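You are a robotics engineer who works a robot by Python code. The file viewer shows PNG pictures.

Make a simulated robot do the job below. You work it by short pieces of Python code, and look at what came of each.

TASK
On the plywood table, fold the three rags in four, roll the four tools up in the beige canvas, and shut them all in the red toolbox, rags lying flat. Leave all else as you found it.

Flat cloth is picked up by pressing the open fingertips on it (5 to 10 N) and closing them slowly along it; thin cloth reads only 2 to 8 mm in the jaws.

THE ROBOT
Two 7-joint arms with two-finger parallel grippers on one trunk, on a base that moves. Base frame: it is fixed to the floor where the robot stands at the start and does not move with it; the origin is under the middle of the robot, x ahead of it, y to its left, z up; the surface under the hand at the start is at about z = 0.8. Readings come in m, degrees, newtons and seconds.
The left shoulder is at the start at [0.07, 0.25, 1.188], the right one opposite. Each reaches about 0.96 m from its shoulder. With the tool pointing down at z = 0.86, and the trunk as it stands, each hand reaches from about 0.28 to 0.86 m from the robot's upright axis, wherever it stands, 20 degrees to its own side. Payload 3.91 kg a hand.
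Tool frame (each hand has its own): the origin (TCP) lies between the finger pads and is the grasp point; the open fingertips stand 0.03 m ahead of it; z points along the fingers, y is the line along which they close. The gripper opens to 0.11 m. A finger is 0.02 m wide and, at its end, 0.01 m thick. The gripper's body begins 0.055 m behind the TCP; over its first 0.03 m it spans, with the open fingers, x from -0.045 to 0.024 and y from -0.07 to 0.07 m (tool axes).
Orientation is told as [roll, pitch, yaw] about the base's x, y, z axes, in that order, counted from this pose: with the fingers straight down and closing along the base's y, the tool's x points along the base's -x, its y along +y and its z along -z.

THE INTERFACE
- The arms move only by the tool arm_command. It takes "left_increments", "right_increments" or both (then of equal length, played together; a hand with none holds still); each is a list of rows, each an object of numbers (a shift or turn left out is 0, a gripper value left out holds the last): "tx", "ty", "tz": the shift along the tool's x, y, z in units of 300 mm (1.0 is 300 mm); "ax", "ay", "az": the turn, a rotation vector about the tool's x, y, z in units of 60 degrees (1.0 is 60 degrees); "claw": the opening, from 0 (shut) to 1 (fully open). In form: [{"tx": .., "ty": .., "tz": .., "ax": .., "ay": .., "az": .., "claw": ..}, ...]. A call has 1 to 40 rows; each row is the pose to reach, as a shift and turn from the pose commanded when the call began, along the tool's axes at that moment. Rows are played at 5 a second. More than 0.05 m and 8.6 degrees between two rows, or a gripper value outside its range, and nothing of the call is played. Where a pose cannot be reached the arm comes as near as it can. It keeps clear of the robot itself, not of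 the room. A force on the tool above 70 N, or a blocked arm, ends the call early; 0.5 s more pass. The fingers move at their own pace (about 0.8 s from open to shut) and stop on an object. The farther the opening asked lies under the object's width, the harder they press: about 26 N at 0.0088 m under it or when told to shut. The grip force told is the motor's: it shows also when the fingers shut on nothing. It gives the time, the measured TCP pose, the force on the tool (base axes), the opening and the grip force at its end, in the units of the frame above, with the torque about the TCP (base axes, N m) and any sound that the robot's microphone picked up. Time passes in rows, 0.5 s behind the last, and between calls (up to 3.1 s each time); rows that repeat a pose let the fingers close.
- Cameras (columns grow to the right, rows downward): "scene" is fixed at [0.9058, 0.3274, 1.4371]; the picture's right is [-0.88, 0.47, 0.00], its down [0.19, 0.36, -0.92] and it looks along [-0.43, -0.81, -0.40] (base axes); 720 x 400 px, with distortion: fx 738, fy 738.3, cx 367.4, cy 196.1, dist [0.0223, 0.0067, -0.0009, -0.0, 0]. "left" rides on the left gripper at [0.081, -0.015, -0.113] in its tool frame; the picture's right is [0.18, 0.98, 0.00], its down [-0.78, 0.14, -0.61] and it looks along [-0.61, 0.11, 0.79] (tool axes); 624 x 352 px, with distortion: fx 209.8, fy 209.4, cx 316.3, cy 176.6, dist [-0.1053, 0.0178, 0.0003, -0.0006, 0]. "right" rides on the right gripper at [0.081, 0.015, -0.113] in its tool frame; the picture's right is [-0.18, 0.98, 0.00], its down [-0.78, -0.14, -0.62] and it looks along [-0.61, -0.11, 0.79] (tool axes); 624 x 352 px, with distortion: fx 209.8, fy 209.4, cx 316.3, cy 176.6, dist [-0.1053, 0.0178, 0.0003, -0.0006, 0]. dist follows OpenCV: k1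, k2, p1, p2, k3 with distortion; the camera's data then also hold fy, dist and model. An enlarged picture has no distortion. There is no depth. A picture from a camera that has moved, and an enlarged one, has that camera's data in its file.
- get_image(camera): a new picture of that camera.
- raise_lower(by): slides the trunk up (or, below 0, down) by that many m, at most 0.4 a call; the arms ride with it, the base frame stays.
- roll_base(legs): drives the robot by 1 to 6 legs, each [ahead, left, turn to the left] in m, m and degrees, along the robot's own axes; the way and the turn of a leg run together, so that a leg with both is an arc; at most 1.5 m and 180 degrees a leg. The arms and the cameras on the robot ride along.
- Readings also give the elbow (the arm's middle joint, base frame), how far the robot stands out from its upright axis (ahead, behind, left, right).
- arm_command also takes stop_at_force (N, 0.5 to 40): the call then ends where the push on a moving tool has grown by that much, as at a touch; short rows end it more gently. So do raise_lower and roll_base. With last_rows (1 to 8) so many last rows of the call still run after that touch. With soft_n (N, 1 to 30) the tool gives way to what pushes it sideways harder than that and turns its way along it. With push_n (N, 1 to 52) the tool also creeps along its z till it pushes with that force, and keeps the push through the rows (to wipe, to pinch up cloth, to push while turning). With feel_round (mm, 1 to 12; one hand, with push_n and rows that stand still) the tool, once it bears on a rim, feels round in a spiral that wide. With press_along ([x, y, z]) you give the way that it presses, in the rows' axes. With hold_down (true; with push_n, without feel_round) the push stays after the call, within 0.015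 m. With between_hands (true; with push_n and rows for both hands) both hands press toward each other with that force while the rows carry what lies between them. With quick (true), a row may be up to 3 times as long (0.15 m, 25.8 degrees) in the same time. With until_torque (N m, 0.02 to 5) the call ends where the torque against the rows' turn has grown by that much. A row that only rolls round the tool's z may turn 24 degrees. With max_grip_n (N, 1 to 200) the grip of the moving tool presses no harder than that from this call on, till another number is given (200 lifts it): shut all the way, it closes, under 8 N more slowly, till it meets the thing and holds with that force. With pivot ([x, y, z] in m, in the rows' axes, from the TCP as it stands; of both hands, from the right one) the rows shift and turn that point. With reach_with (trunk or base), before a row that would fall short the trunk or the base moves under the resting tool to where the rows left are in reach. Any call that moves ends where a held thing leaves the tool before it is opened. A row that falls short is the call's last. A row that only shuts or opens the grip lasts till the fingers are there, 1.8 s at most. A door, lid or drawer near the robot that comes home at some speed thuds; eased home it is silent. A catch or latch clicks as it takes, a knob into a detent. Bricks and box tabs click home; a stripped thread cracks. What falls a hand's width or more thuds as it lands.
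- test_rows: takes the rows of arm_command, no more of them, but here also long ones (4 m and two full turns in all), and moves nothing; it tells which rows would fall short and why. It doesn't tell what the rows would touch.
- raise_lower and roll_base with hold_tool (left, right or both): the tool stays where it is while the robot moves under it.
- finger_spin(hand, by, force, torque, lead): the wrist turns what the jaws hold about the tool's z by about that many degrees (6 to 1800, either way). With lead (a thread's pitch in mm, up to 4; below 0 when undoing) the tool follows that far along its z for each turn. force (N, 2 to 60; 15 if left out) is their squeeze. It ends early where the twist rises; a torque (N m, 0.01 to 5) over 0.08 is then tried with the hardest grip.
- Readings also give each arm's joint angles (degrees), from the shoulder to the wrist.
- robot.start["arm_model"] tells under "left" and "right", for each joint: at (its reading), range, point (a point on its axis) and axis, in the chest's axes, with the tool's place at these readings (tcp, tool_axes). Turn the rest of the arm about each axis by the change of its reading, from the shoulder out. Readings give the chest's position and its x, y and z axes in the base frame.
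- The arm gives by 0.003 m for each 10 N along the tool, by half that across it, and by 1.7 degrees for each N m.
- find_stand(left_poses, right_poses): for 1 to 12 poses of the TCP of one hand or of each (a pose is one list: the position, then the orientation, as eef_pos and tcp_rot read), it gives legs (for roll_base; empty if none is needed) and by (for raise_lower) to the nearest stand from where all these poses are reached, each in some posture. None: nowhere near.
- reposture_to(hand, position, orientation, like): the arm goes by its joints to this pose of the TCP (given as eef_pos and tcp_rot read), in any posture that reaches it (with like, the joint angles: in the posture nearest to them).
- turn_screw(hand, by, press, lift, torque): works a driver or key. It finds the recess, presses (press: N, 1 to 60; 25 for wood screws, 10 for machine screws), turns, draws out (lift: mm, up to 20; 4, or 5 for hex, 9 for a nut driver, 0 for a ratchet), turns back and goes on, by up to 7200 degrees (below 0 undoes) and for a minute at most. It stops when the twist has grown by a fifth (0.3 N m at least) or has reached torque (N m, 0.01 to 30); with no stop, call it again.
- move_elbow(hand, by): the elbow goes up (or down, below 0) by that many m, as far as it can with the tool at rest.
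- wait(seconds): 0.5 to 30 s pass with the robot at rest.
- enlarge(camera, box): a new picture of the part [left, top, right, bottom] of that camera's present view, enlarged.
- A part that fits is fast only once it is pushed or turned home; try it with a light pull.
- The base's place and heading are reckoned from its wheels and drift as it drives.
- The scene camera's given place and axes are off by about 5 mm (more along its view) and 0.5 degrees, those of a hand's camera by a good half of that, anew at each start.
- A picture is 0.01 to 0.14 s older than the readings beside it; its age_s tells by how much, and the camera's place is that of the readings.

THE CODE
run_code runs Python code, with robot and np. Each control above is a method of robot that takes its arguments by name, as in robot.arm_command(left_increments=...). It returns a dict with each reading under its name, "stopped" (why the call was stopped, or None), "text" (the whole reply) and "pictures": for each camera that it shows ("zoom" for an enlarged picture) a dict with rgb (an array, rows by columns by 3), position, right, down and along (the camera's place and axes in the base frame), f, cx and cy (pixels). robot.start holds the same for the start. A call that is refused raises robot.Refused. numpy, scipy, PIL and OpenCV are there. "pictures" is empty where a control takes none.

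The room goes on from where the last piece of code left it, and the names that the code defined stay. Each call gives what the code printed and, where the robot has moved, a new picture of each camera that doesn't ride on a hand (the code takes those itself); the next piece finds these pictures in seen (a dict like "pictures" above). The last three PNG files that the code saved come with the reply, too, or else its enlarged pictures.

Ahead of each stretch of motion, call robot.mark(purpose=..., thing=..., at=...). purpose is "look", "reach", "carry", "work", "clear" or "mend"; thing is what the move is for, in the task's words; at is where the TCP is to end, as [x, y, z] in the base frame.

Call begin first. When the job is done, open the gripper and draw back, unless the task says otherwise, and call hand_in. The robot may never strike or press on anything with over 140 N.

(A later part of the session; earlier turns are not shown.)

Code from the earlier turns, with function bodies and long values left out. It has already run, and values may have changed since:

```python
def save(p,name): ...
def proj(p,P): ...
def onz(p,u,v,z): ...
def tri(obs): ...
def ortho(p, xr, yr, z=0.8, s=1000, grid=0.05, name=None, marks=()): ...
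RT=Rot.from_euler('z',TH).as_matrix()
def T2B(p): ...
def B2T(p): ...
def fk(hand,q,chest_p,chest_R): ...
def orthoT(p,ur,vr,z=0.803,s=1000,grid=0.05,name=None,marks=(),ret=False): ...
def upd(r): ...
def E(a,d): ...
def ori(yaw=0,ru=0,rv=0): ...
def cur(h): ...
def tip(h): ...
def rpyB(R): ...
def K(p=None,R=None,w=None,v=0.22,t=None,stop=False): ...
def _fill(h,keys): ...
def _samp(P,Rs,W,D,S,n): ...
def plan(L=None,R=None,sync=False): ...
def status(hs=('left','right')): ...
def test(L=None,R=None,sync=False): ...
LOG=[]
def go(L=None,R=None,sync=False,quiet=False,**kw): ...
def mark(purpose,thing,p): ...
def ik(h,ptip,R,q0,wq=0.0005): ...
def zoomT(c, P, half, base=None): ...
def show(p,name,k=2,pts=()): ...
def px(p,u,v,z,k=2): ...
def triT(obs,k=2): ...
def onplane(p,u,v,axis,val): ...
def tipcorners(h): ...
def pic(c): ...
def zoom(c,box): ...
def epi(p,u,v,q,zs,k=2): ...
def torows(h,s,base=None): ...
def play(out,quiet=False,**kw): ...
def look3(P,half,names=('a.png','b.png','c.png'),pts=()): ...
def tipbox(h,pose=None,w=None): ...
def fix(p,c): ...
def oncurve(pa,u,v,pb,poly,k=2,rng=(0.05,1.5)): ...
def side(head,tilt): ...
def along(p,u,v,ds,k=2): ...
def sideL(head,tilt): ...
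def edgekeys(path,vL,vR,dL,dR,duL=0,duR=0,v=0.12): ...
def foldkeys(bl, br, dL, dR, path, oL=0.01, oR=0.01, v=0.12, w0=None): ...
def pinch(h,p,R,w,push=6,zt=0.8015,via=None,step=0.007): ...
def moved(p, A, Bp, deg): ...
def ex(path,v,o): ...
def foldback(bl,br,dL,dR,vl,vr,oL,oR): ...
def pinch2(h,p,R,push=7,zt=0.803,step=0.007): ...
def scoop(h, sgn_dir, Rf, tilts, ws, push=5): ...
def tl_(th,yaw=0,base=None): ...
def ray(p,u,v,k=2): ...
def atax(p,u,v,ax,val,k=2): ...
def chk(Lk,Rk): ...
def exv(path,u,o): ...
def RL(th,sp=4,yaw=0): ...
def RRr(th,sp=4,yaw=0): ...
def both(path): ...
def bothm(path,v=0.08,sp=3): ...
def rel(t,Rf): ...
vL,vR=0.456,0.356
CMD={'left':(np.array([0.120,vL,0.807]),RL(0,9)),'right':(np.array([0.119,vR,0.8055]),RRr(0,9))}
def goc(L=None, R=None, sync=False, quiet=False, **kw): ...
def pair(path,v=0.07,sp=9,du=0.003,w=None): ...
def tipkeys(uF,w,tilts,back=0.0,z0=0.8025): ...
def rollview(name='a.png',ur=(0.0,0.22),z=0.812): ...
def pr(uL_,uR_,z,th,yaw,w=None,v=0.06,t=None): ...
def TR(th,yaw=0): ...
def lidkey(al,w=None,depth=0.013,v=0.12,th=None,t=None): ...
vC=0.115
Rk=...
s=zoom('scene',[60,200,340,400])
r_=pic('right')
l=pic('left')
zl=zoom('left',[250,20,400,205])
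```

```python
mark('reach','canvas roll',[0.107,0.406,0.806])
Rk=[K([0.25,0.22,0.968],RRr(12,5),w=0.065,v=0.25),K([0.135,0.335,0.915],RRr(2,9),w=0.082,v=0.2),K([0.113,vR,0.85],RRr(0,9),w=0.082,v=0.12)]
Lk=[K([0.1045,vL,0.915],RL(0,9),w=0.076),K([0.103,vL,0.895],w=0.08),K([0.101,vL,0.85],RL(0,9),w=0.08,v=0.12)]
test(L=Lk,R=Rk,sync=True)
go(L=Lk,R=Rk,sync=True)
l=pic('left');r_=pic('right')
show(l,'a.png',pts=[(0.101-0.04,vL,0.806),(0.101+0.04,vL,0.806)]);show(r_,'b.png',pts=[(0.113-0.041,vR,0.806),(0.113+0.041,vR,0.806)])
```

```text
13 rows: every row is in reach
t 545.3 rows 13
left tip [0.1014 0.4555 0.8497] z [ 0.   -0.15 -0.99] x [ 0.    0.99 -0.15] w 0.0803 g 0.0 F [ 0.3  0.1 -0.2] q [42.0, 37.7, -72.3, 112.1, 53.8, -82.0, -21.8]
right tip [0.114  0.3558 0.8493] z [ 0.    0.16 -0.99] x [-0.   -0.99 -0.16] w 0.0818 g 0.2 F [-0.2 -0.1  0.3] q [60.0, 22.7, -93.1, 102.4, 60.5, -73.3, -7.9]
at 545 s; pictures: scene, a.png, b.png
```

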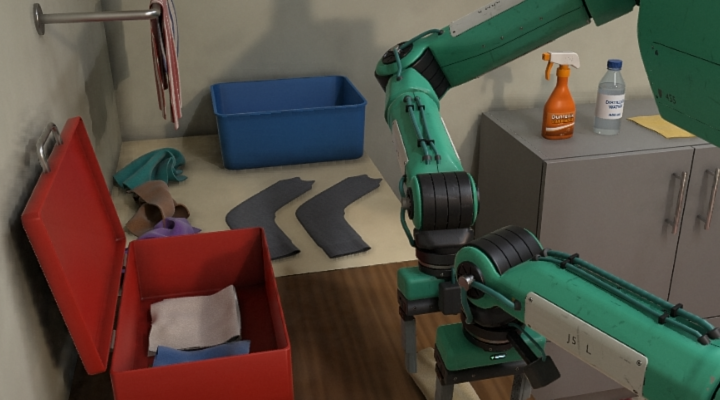

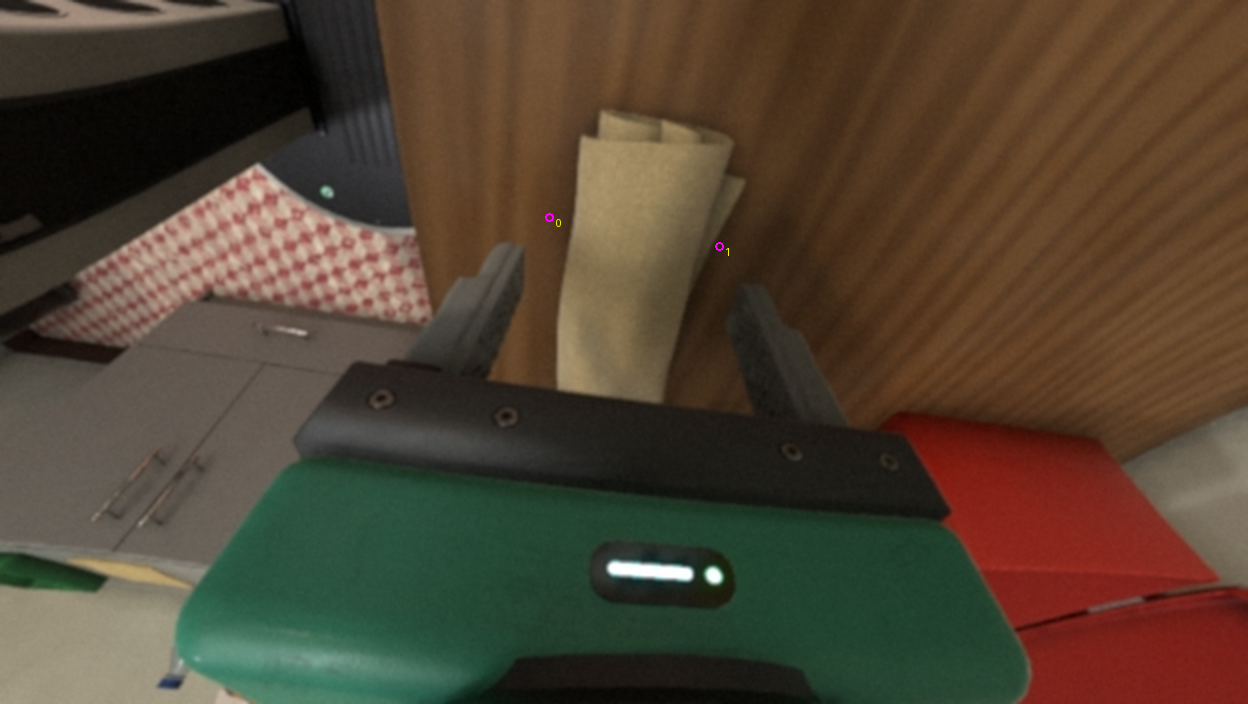

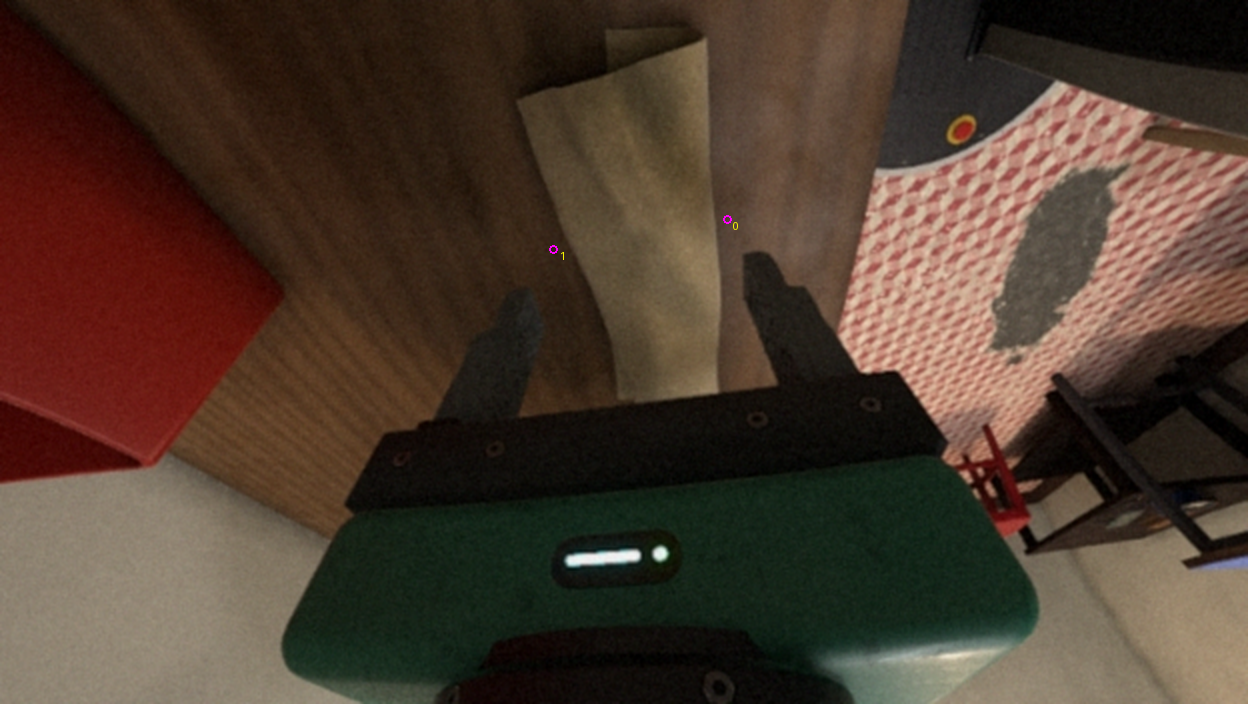

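```python
uL,uR=0.101,0.112
Lk=[K([uL,vL,0.8055],RL(0,9),v=0.07,stop=True),K([uL,vL,0.8052],w=0.03,t=1.0),K([uL,vL,0.8055],w=0.0,t=0.8),K([uL,vL,0.8057],w=0.0,t=0.4)]
Rk=[K([uR,vR,0.8055],RRr(0,9),v=0.07,stop=True),K([uR,vR,0.8052],w=0.03,t=1.0),K([uR,vR,0.8055],w=0.0,t=0.8),K([uR,vR,0.8057],w=0.0,t=0.4)]
go(L=Lk,R=Rk,sync=True)
zl=zoom('left',[230,20,430,205]);show(zl,'a.png');zr=zoom('right',[220,0,420,205]);show(zr,'b.png')
```

```text
t 554.6 rows 15
left tip [0.1027 0.4563 0.806 ] z [ 0.01 -0.16 -0.99] x [-0.01  0.99 -0.16] w 0.0182 g 24.1 F [4.8 0.2 1.2] q [39.2, 36.7, -73.7, 107.2, 50.8, -77.4, -23.5]
right tip [0.1104 0.3562 0.8073] z [-0.01  0.15 -0.99] x [ 0.01 -0.99 -0.15] w 0.0198 g 25.3 F [-4.5 -0.8  3.2] q [57.4, 21.6, -95.5, 98.0, 58.6, -69.5, -10.0]
at 555 s; pictures: scene, a.png, b.png
```

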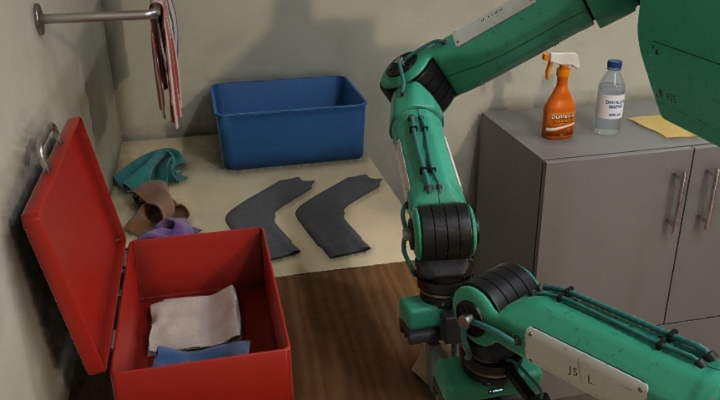

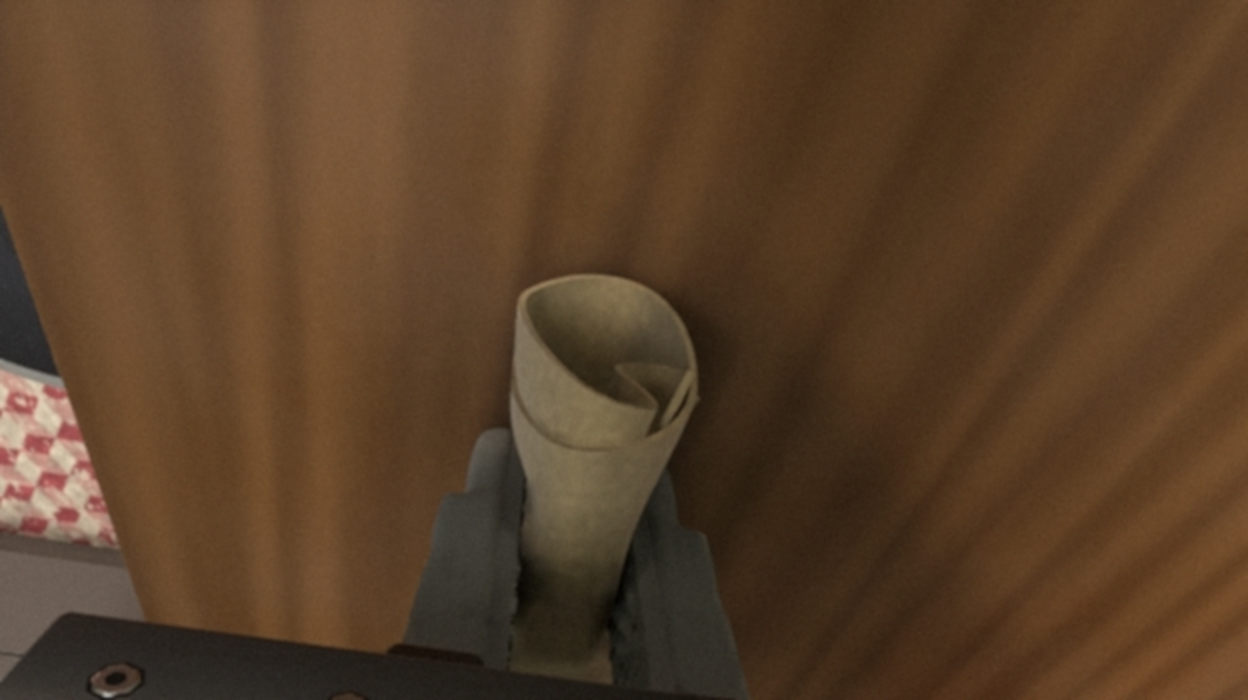

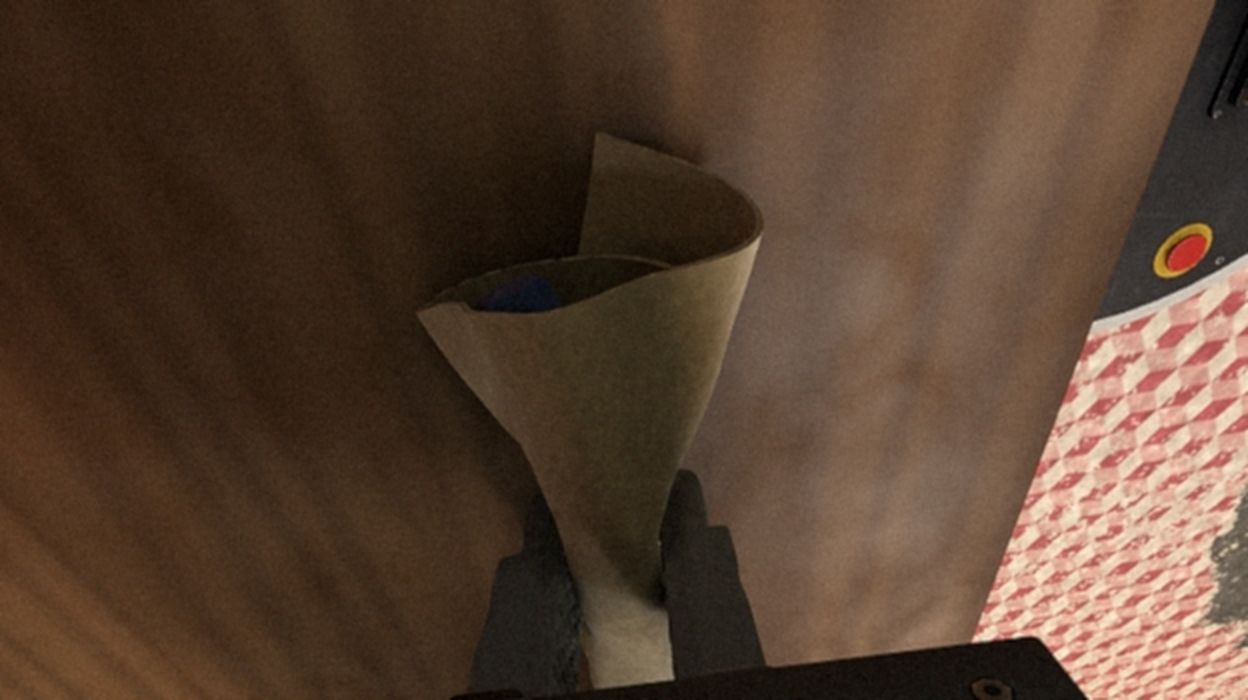

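```python
CMD['left']=(np.array([uL,vL,0.8057]),RL(0,9));CMD['right']=(np.array([uR,vR,0.8057]),RRr(0,9))
mark('carry','canvas roll',[0.41,0.22,0.83])
DU=0.0035
def pr(path,v=0.1,w=None):
    # path items: (u centre, v centre, z, tilt[, w])
    return ([K([q[0]-DU,q[1]+0.05,q[2]],RL(q[3],9),v=v,w=q[4] if len(q)>4 else None) for q in path],
            [K([q[0]+DU,q[1]-0.05,q[2]+0.0005],RRr(q[3],9),v=v,w=q[4] if len(q)>4 else None) for q in path])
Lk,Rk=pr([(0.1065,0.406,0.83,0),(0.1065,0.406,0.875,0)],v=0.07)
goc(L=Lk,R=Rk,sync=True)
zl=zoom('left',[230,20,430,205]);show(zl,'a.png');zr=zoom('right',[220,0,420,205]);show(zr,'b.png');s=zoom('scene',[360,260,600,400]);show(s,'c.png')
```

```text
t 556.5
left tip [0.1039 0.4555 0.8753] z [ 0.   -0.16 -0.99] x [-0.01  0.99 -0.16] w 0.018 g 22.7 F [ 2.7  0.7 -0.9] q [43.4, 37.9, -70.7, 114.0, 55.8, -84.7, -20.5]
right tip [0.1095 0.3557 0.8762] z [-0.01  0.15 -0.99] x [ 0.   -0.99 -0.15] w 0.0195 g 24.9 F [-2.5 -1.  -0.5] q [61.7, 23.2, -92.0, 105.0, 62.9, -75.8, -7.2]
at 557 s; pictures: scene, a.png, b.png, c.png
```

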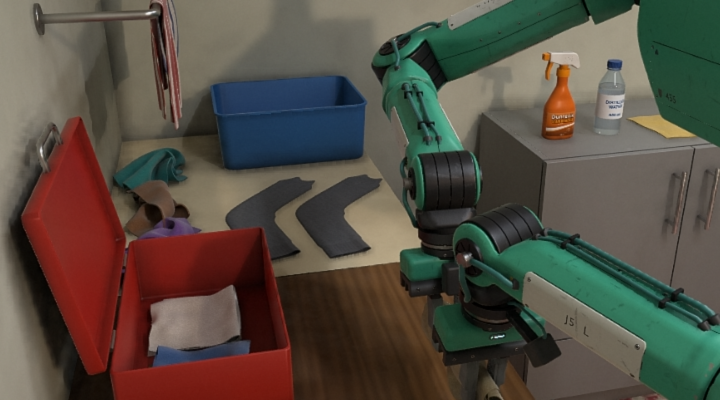

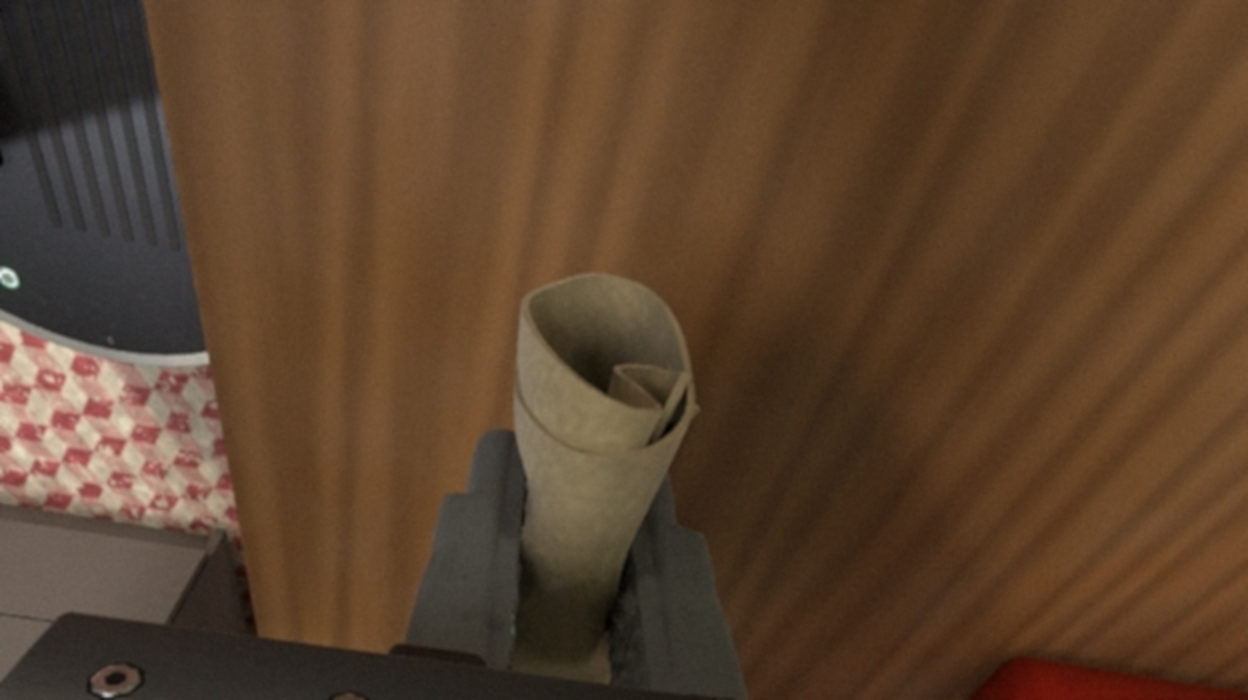

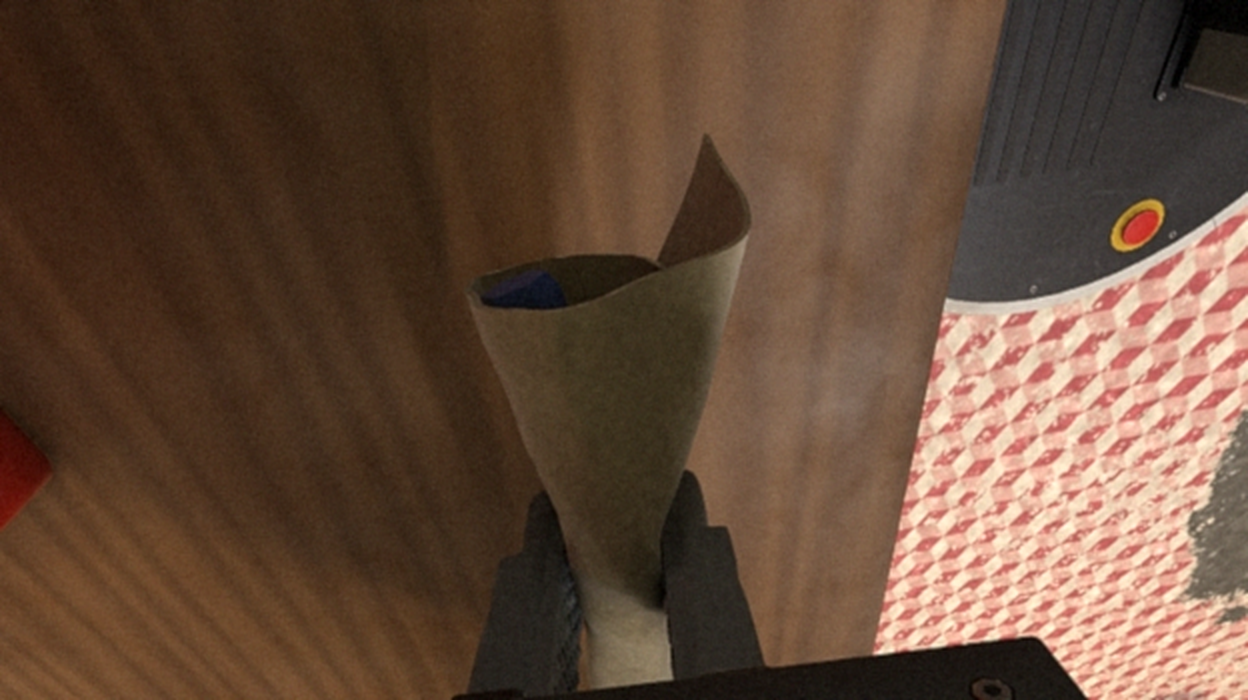

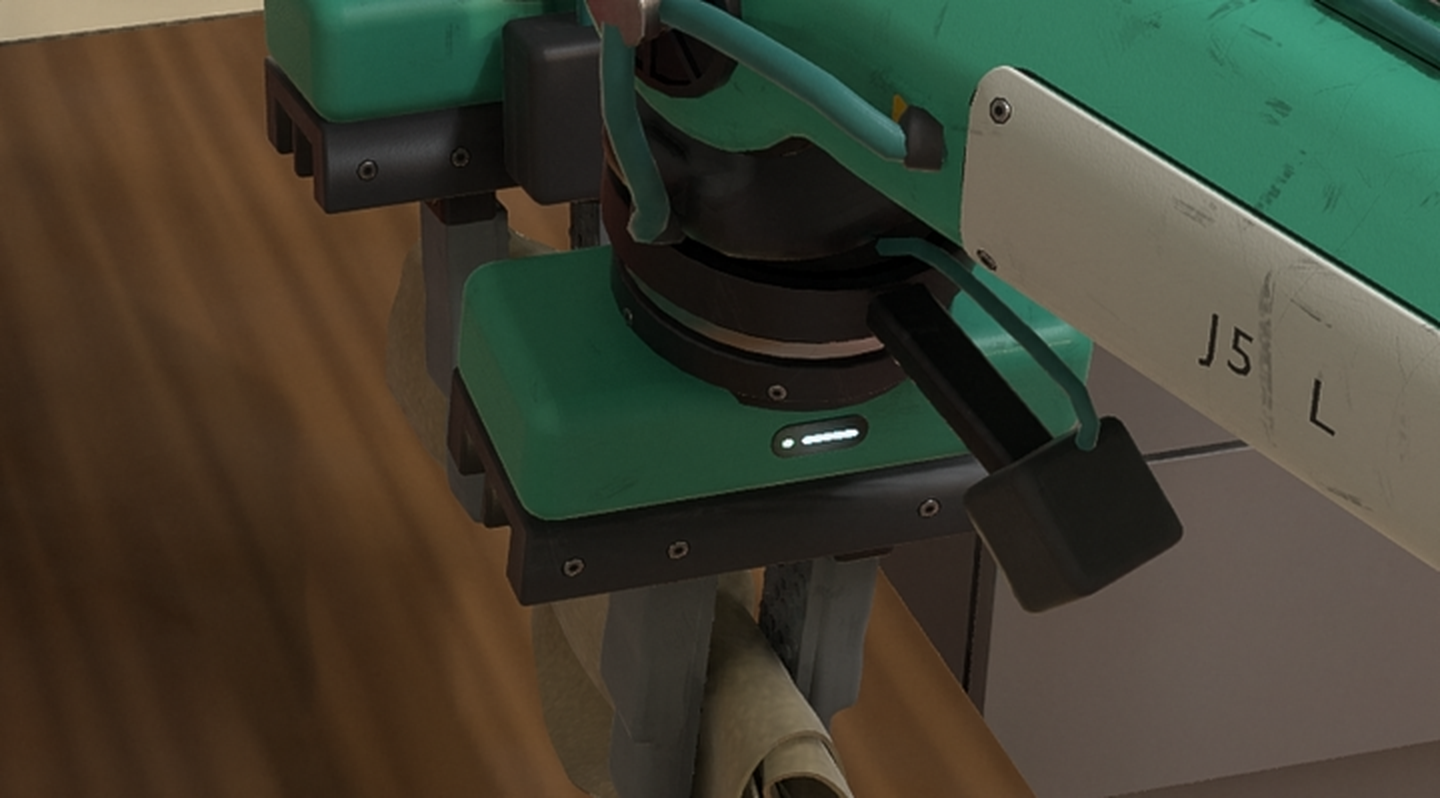

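```python
DU=0.0028
vc=0.212
Lk,Rk=pr([(0.125,0.385,0.93,0),(0.21,0.30,0.972,0),(0.31,vc,0.975,0)],v=0.16)
test(L=Lk,R=Rk,sync=True)
print(np.degrees(np.arctan2(RT[1,0],RT[0,0])))
goc(L=Lk,R=Rk,sync=True)
s=pic('scene');show(s,'a.png');l=pic('left');show(l,'b.png');r_=pic('right');show(r_,'c.png')
```

```text
13 rows: every row is in reach
-15.200000000000003
t 559.6
left tip [0.3093 0.2615 0.9758] z [ 0.   -0.15 -0.99] x [-0.01  0.99 -0.15] w 0.018 g 23.8 F [ 2.9  1.7 -1.2] q [65.0, 2.5, -67.4, 66.4, 62.9, -90.0, -32.1]
right tip [0.3131 0.1602 0.976 ] z [-0.01  0.16 -0.99] x [ 0.   -0.99 -0.16] w 0.0185 g 22.8 F [-2.9 -1.8 -0.1] q [73.3, 36.3, -82.1, 82.8, 83.5, -80.1, -45.4]
at 560 s; pictures: scene, a.png, b.png, c.png
```

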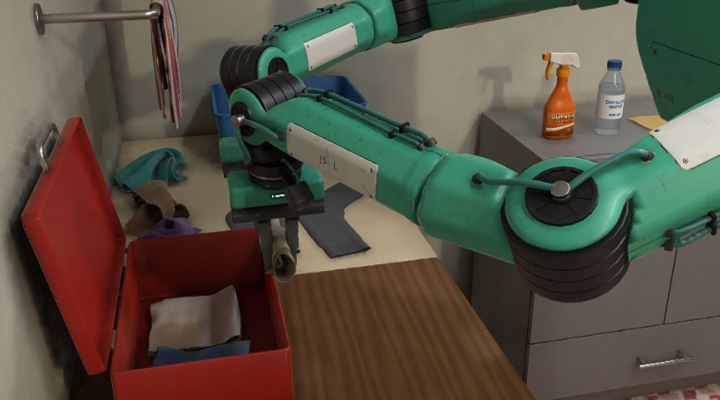

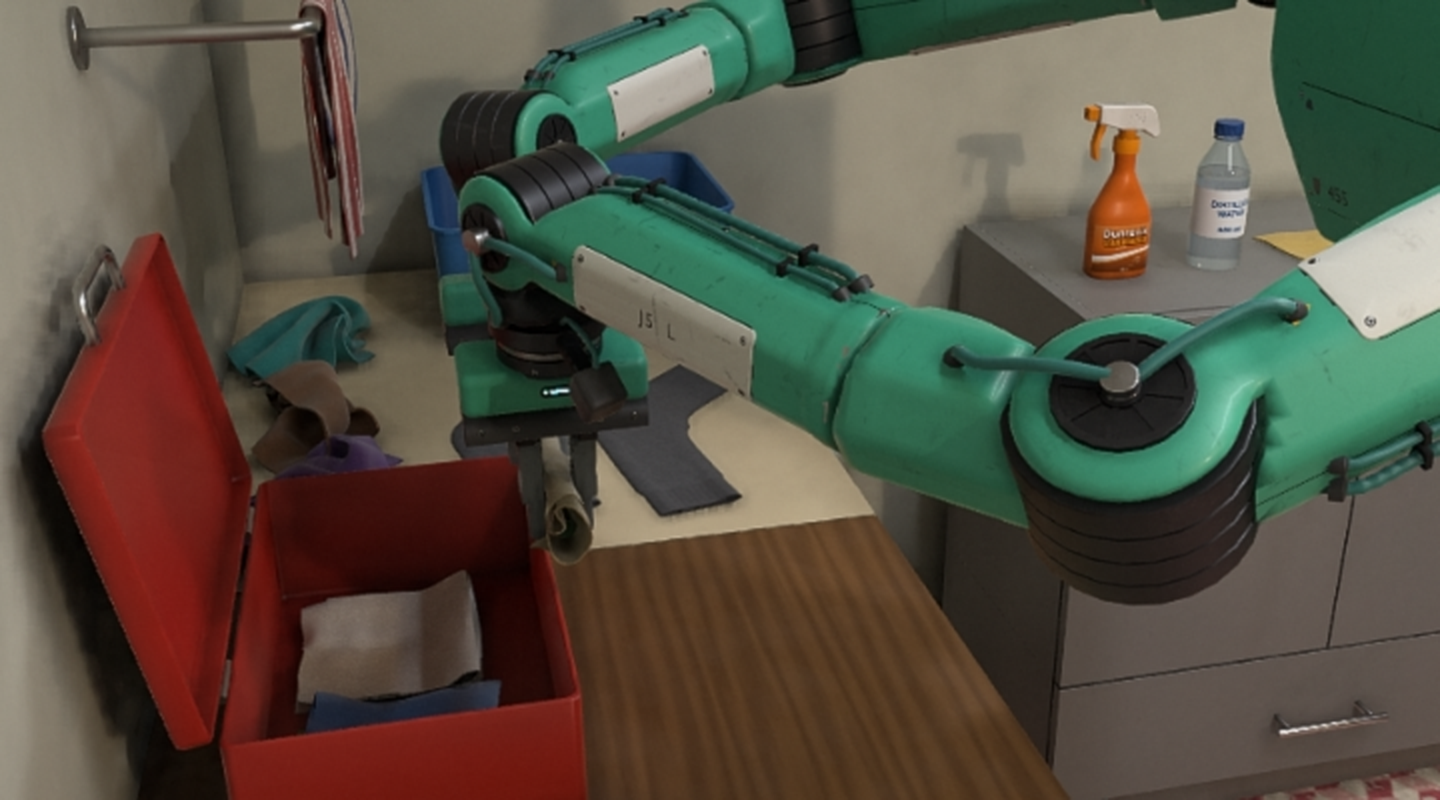

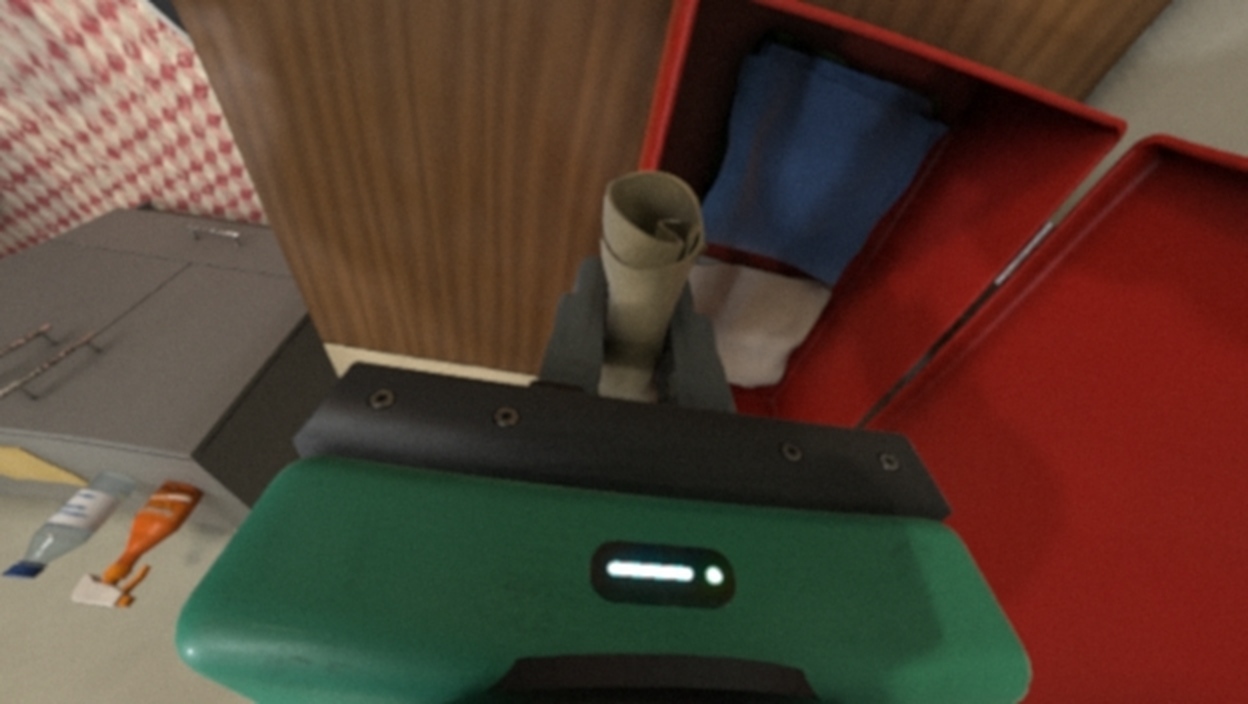

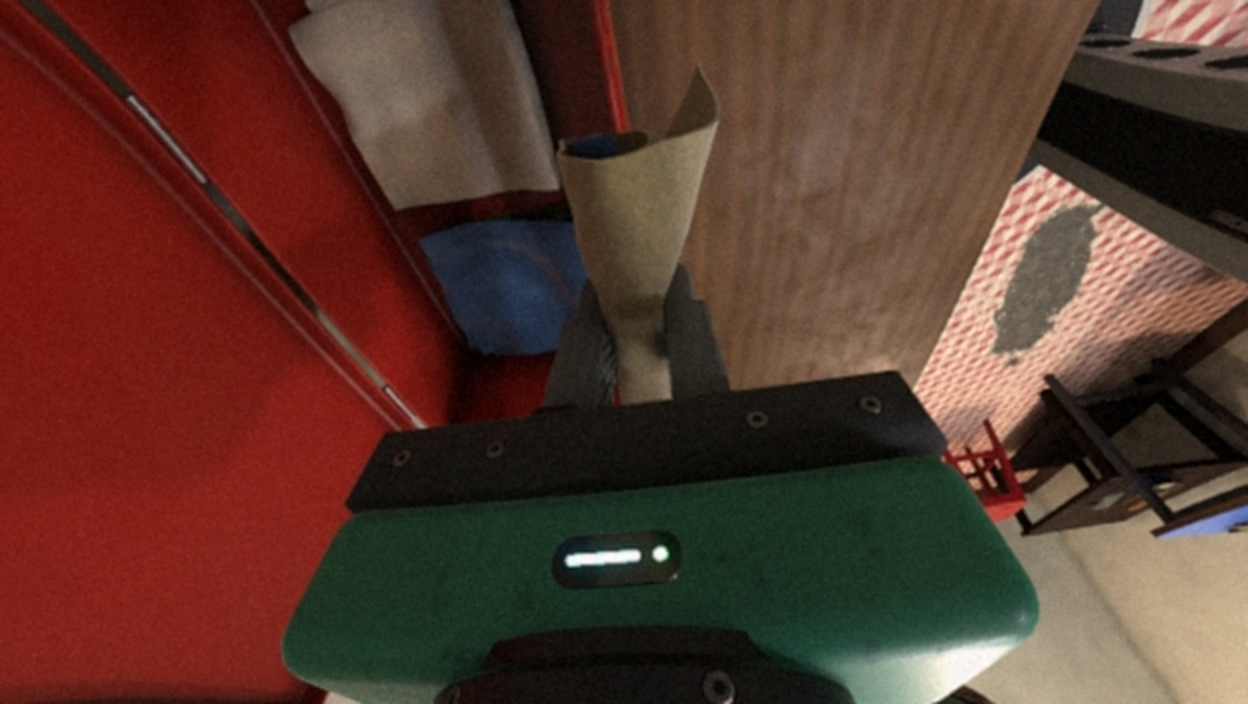

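```python
tl0,tr0=tip('left'),tip('right')
r=upd(robot.roll_base(legs=[[0.12,0,0]]));LOG.append(r['text']);print(r['stopped']);status()
dl,dr=tip('left')-tl0,tip('right')-tr0;print(dl,dr,[x for x in r['text'].split('\n') if x.startswith('robot x')])
s=zoom('scene',[60,200,340,400]);show(s,'a.png');l=pic('left');show(l,'b.png',pts=[(0.316,0.352,0.907),(0.516,0.352,0.907),(0.316,0.2,0.907),(0.516,0.2,0.907)]);r_=pic('right');show(r_,'c.png',pts=[(0.319,0.1,0.907),(0.517,0.1,0.907),(0.32,0.23,0.907),(0.517,0.23,0.907)])
```

```text
None
left tip [0.4342 0.2599 0.9747] z [ 0.   -0.15 -0.99] x [-0.01  0.99 -0.15] w 0.018 g 23.6 F [ 3.5  1.7 -1.5] q [65.1, 2.4, -67.4, 66.3, 62.8, -90.0, -32.1]
right tip [0.4381 0.1592 0.975 ] z [-0.01  0.16 -0.99] x [ 0.   -0.99 -0.16] w 0.0185 g 22.2 F [-3.1 -2.2  0.3] q [73.3, 36.3, -82.1, 82.7, 83.6, -80.1, -45.6]
[ 0.1248 -0.0016 -0.0011] [ 0.1249 -0.001  -0.001 ] ['robot x, y, heading: [0.1196, -0.249, -15.6]']
at 565 s; pictures: scene, a.png, b.png, c.png
```

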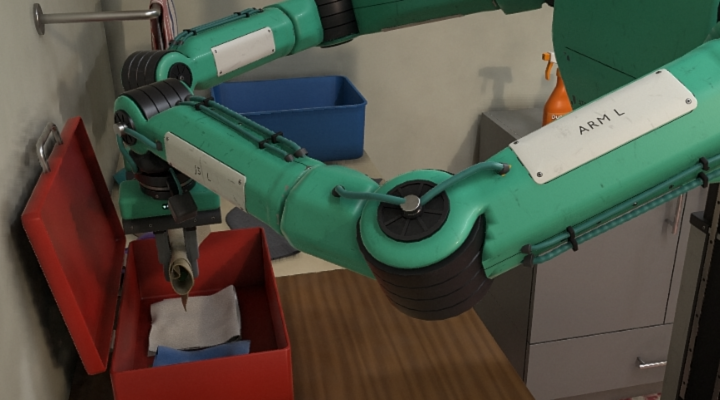

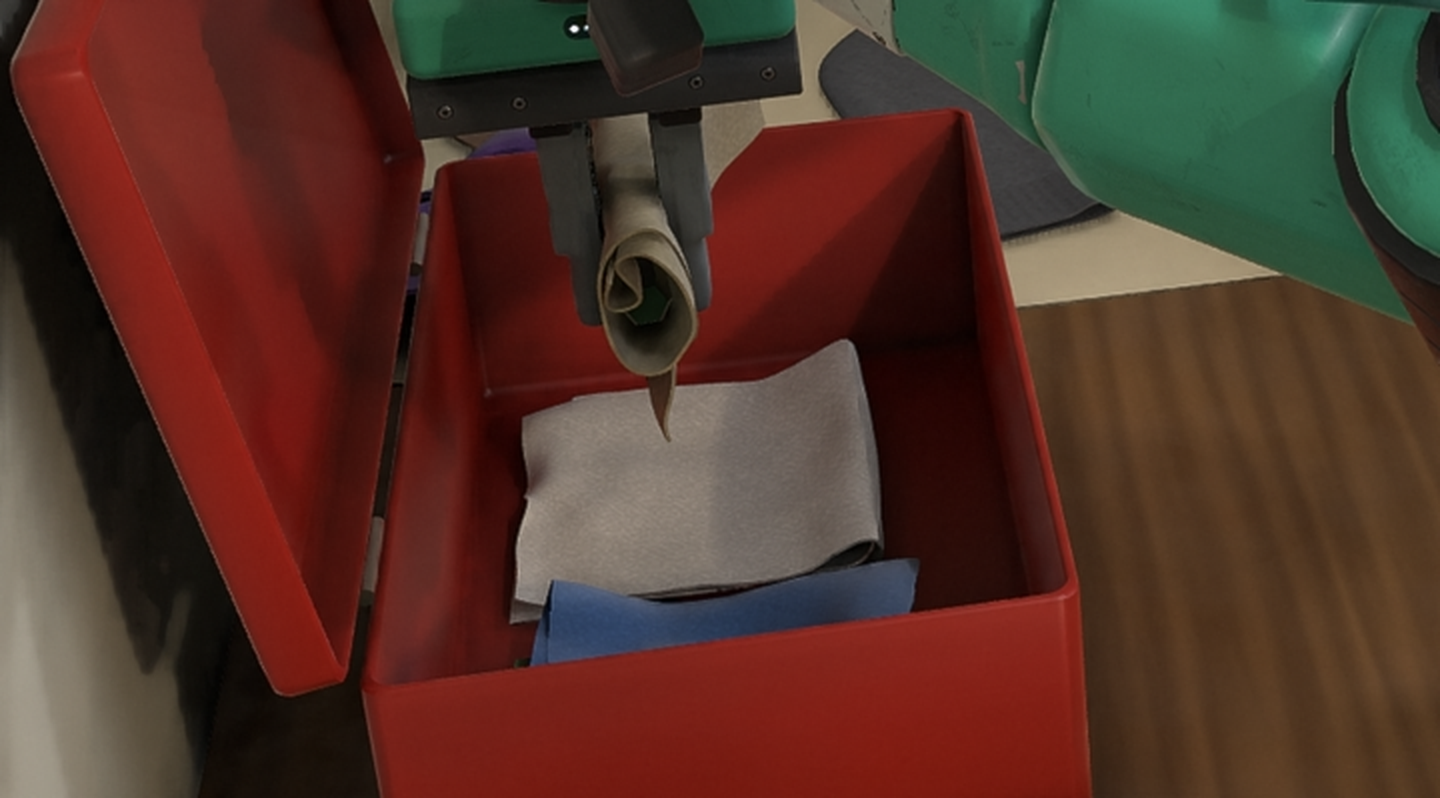

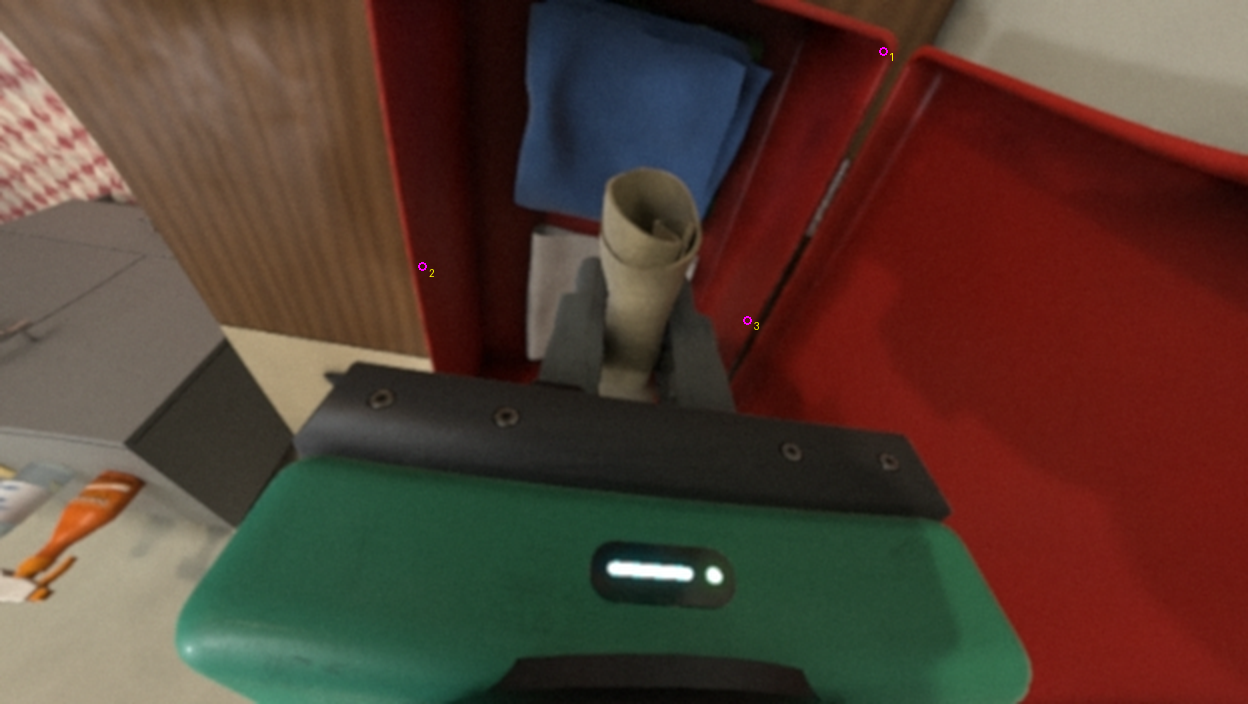

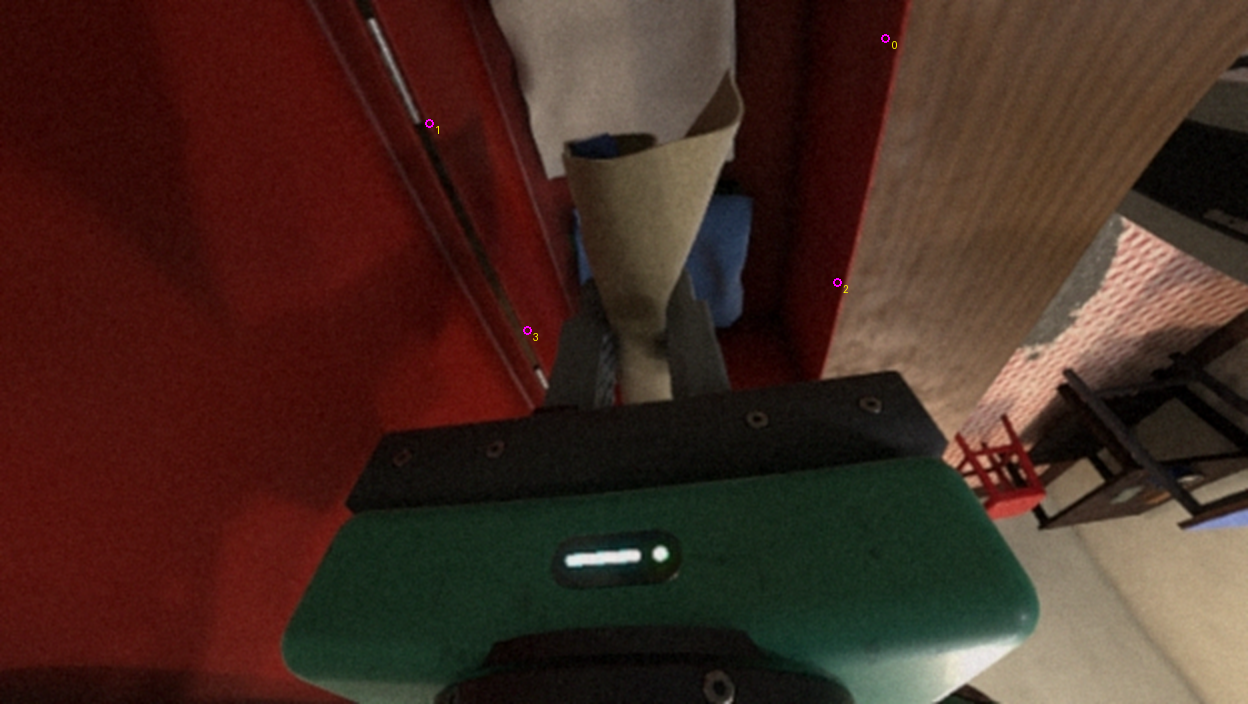

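```python
s=zoom('scene',[140,225,230,320]);show(s,'a.png');zl=zoom('left',[270,60,380,160]);show(zl,'b.png');zr=zoom('right',[250,20,400,140]);show(zr,'c.png')
```

```text
at 565 s; pictures: a.png, b.png, c.png
```

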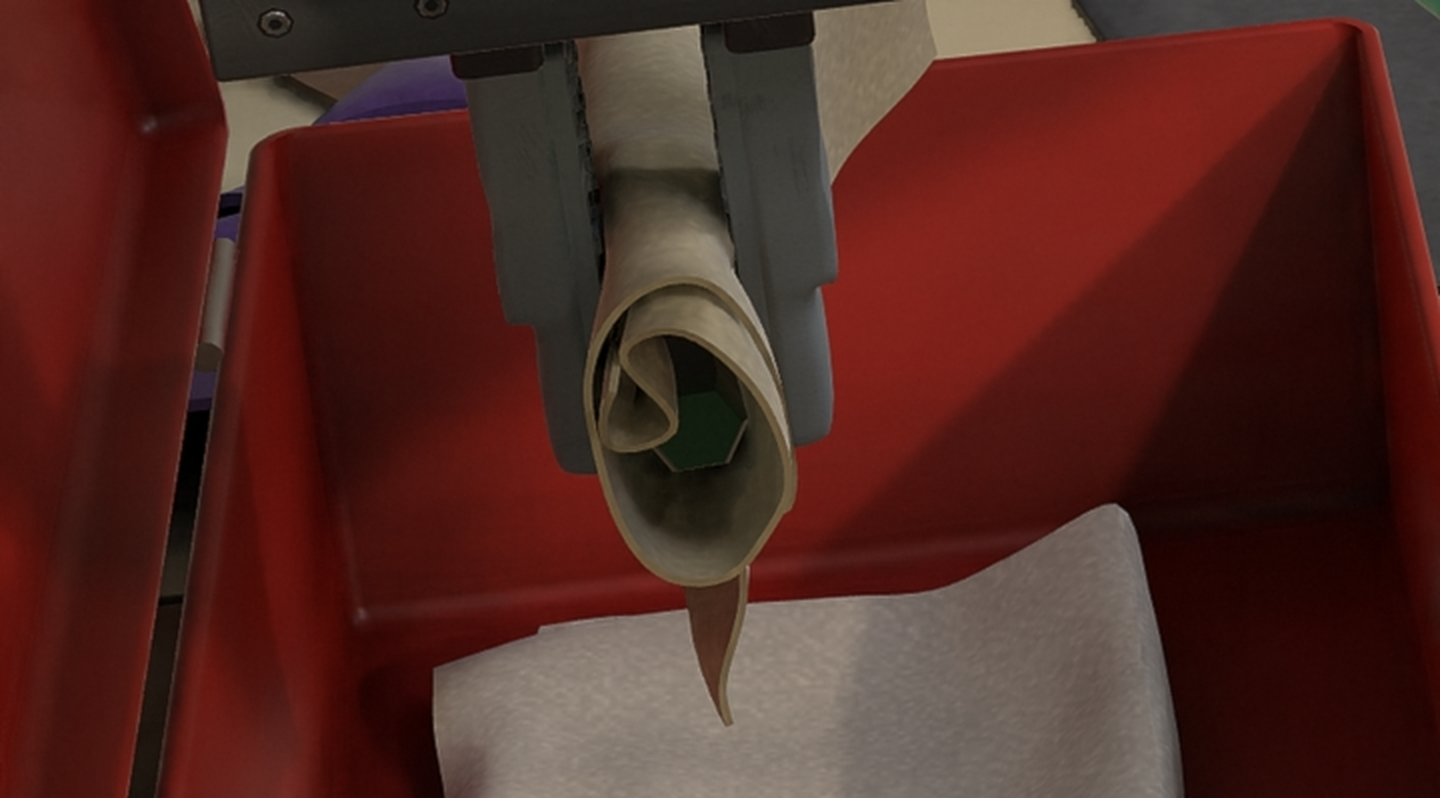

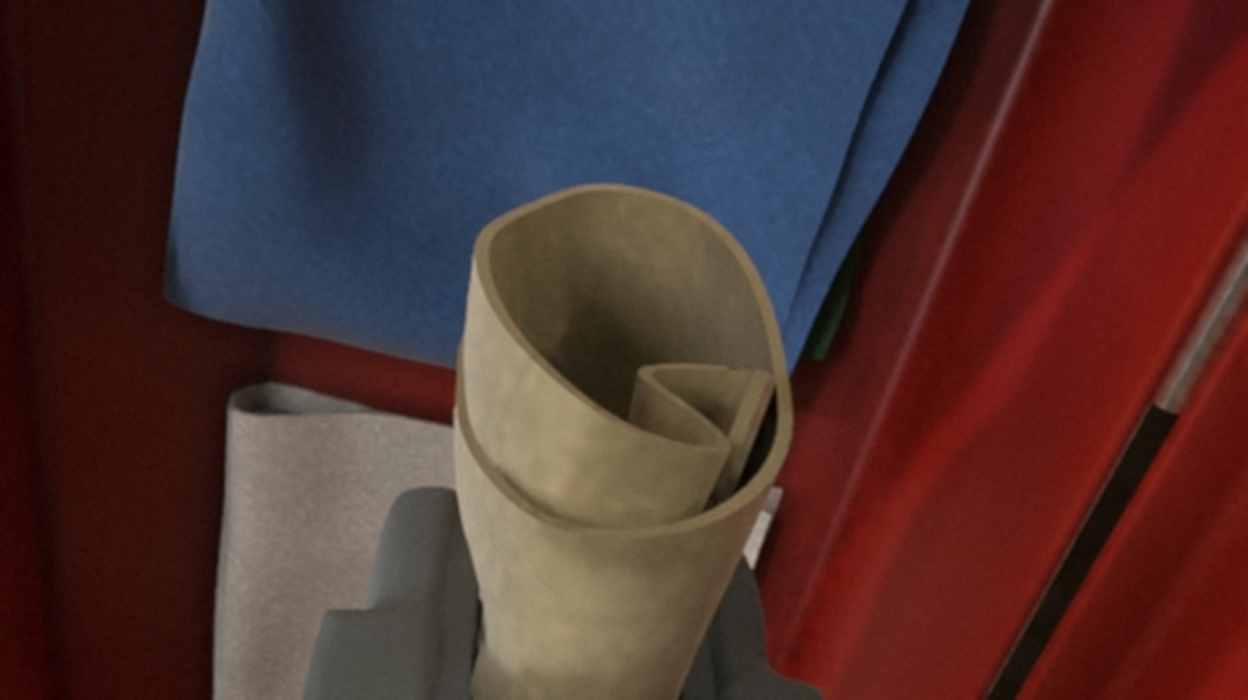

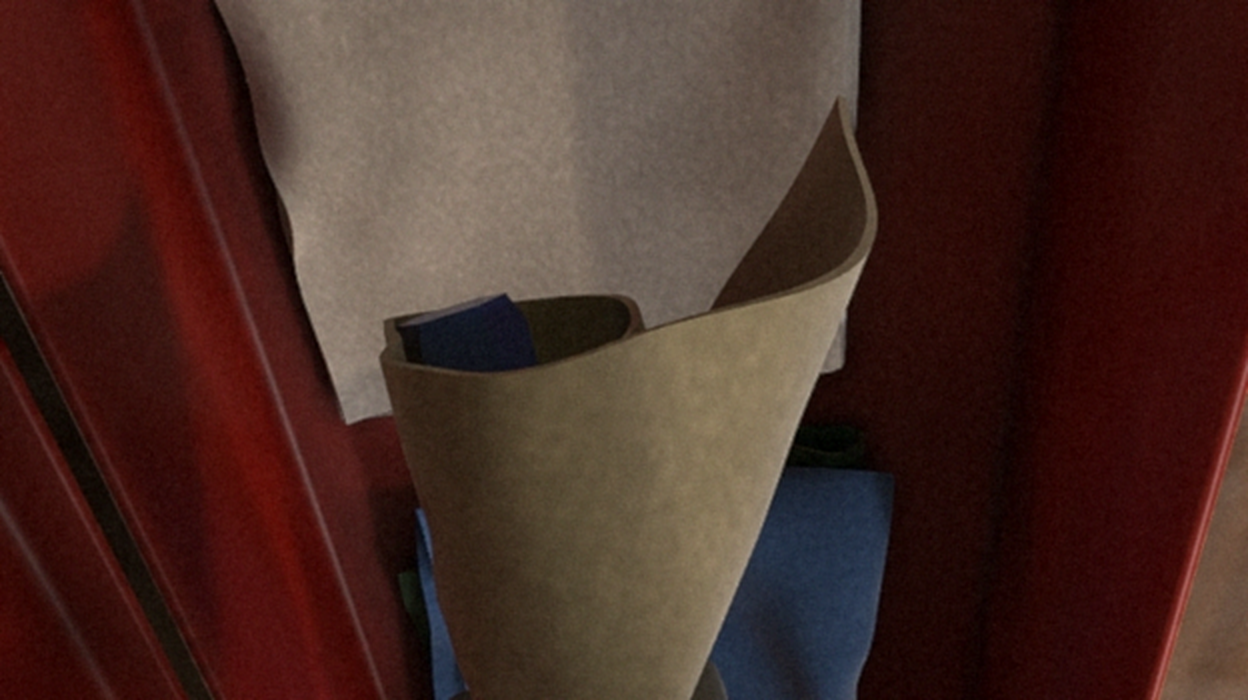

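```python
print(atax(s,728,724,1,0.292),atax(s,700,585,1,0.31))
d=(dl+dr)/2
for h in('left','right'): CMD[h]=(CMD[h][0]+d,CMD[h][1])
print(CMD['left'][0],CMD['right'][0])
DU=0.0015;vc=0.209
Lk,Rk=pr([(0.449,vc,0.915,0),(0.451,vc,0.884,0)],v=0.1)
L2,R2=pr([(0.440,vc,0.866,0),(0.424,vc,0.847,0),(0.413,vc,0.830,0)],v=0.05)
R2[-1]['p'][2]-=0.003
test(L=Lk+L2,R=Rk+R2,sync=True)
```

```text
[0.4317 0.292  0.9347] [0.4321 0.31   0.9694]
[0.4321 0.2607 0.974 ] [0.4377 0.1607 0.9745]
15 rows: every row is in reach
at 565 s; pictures: scene
```

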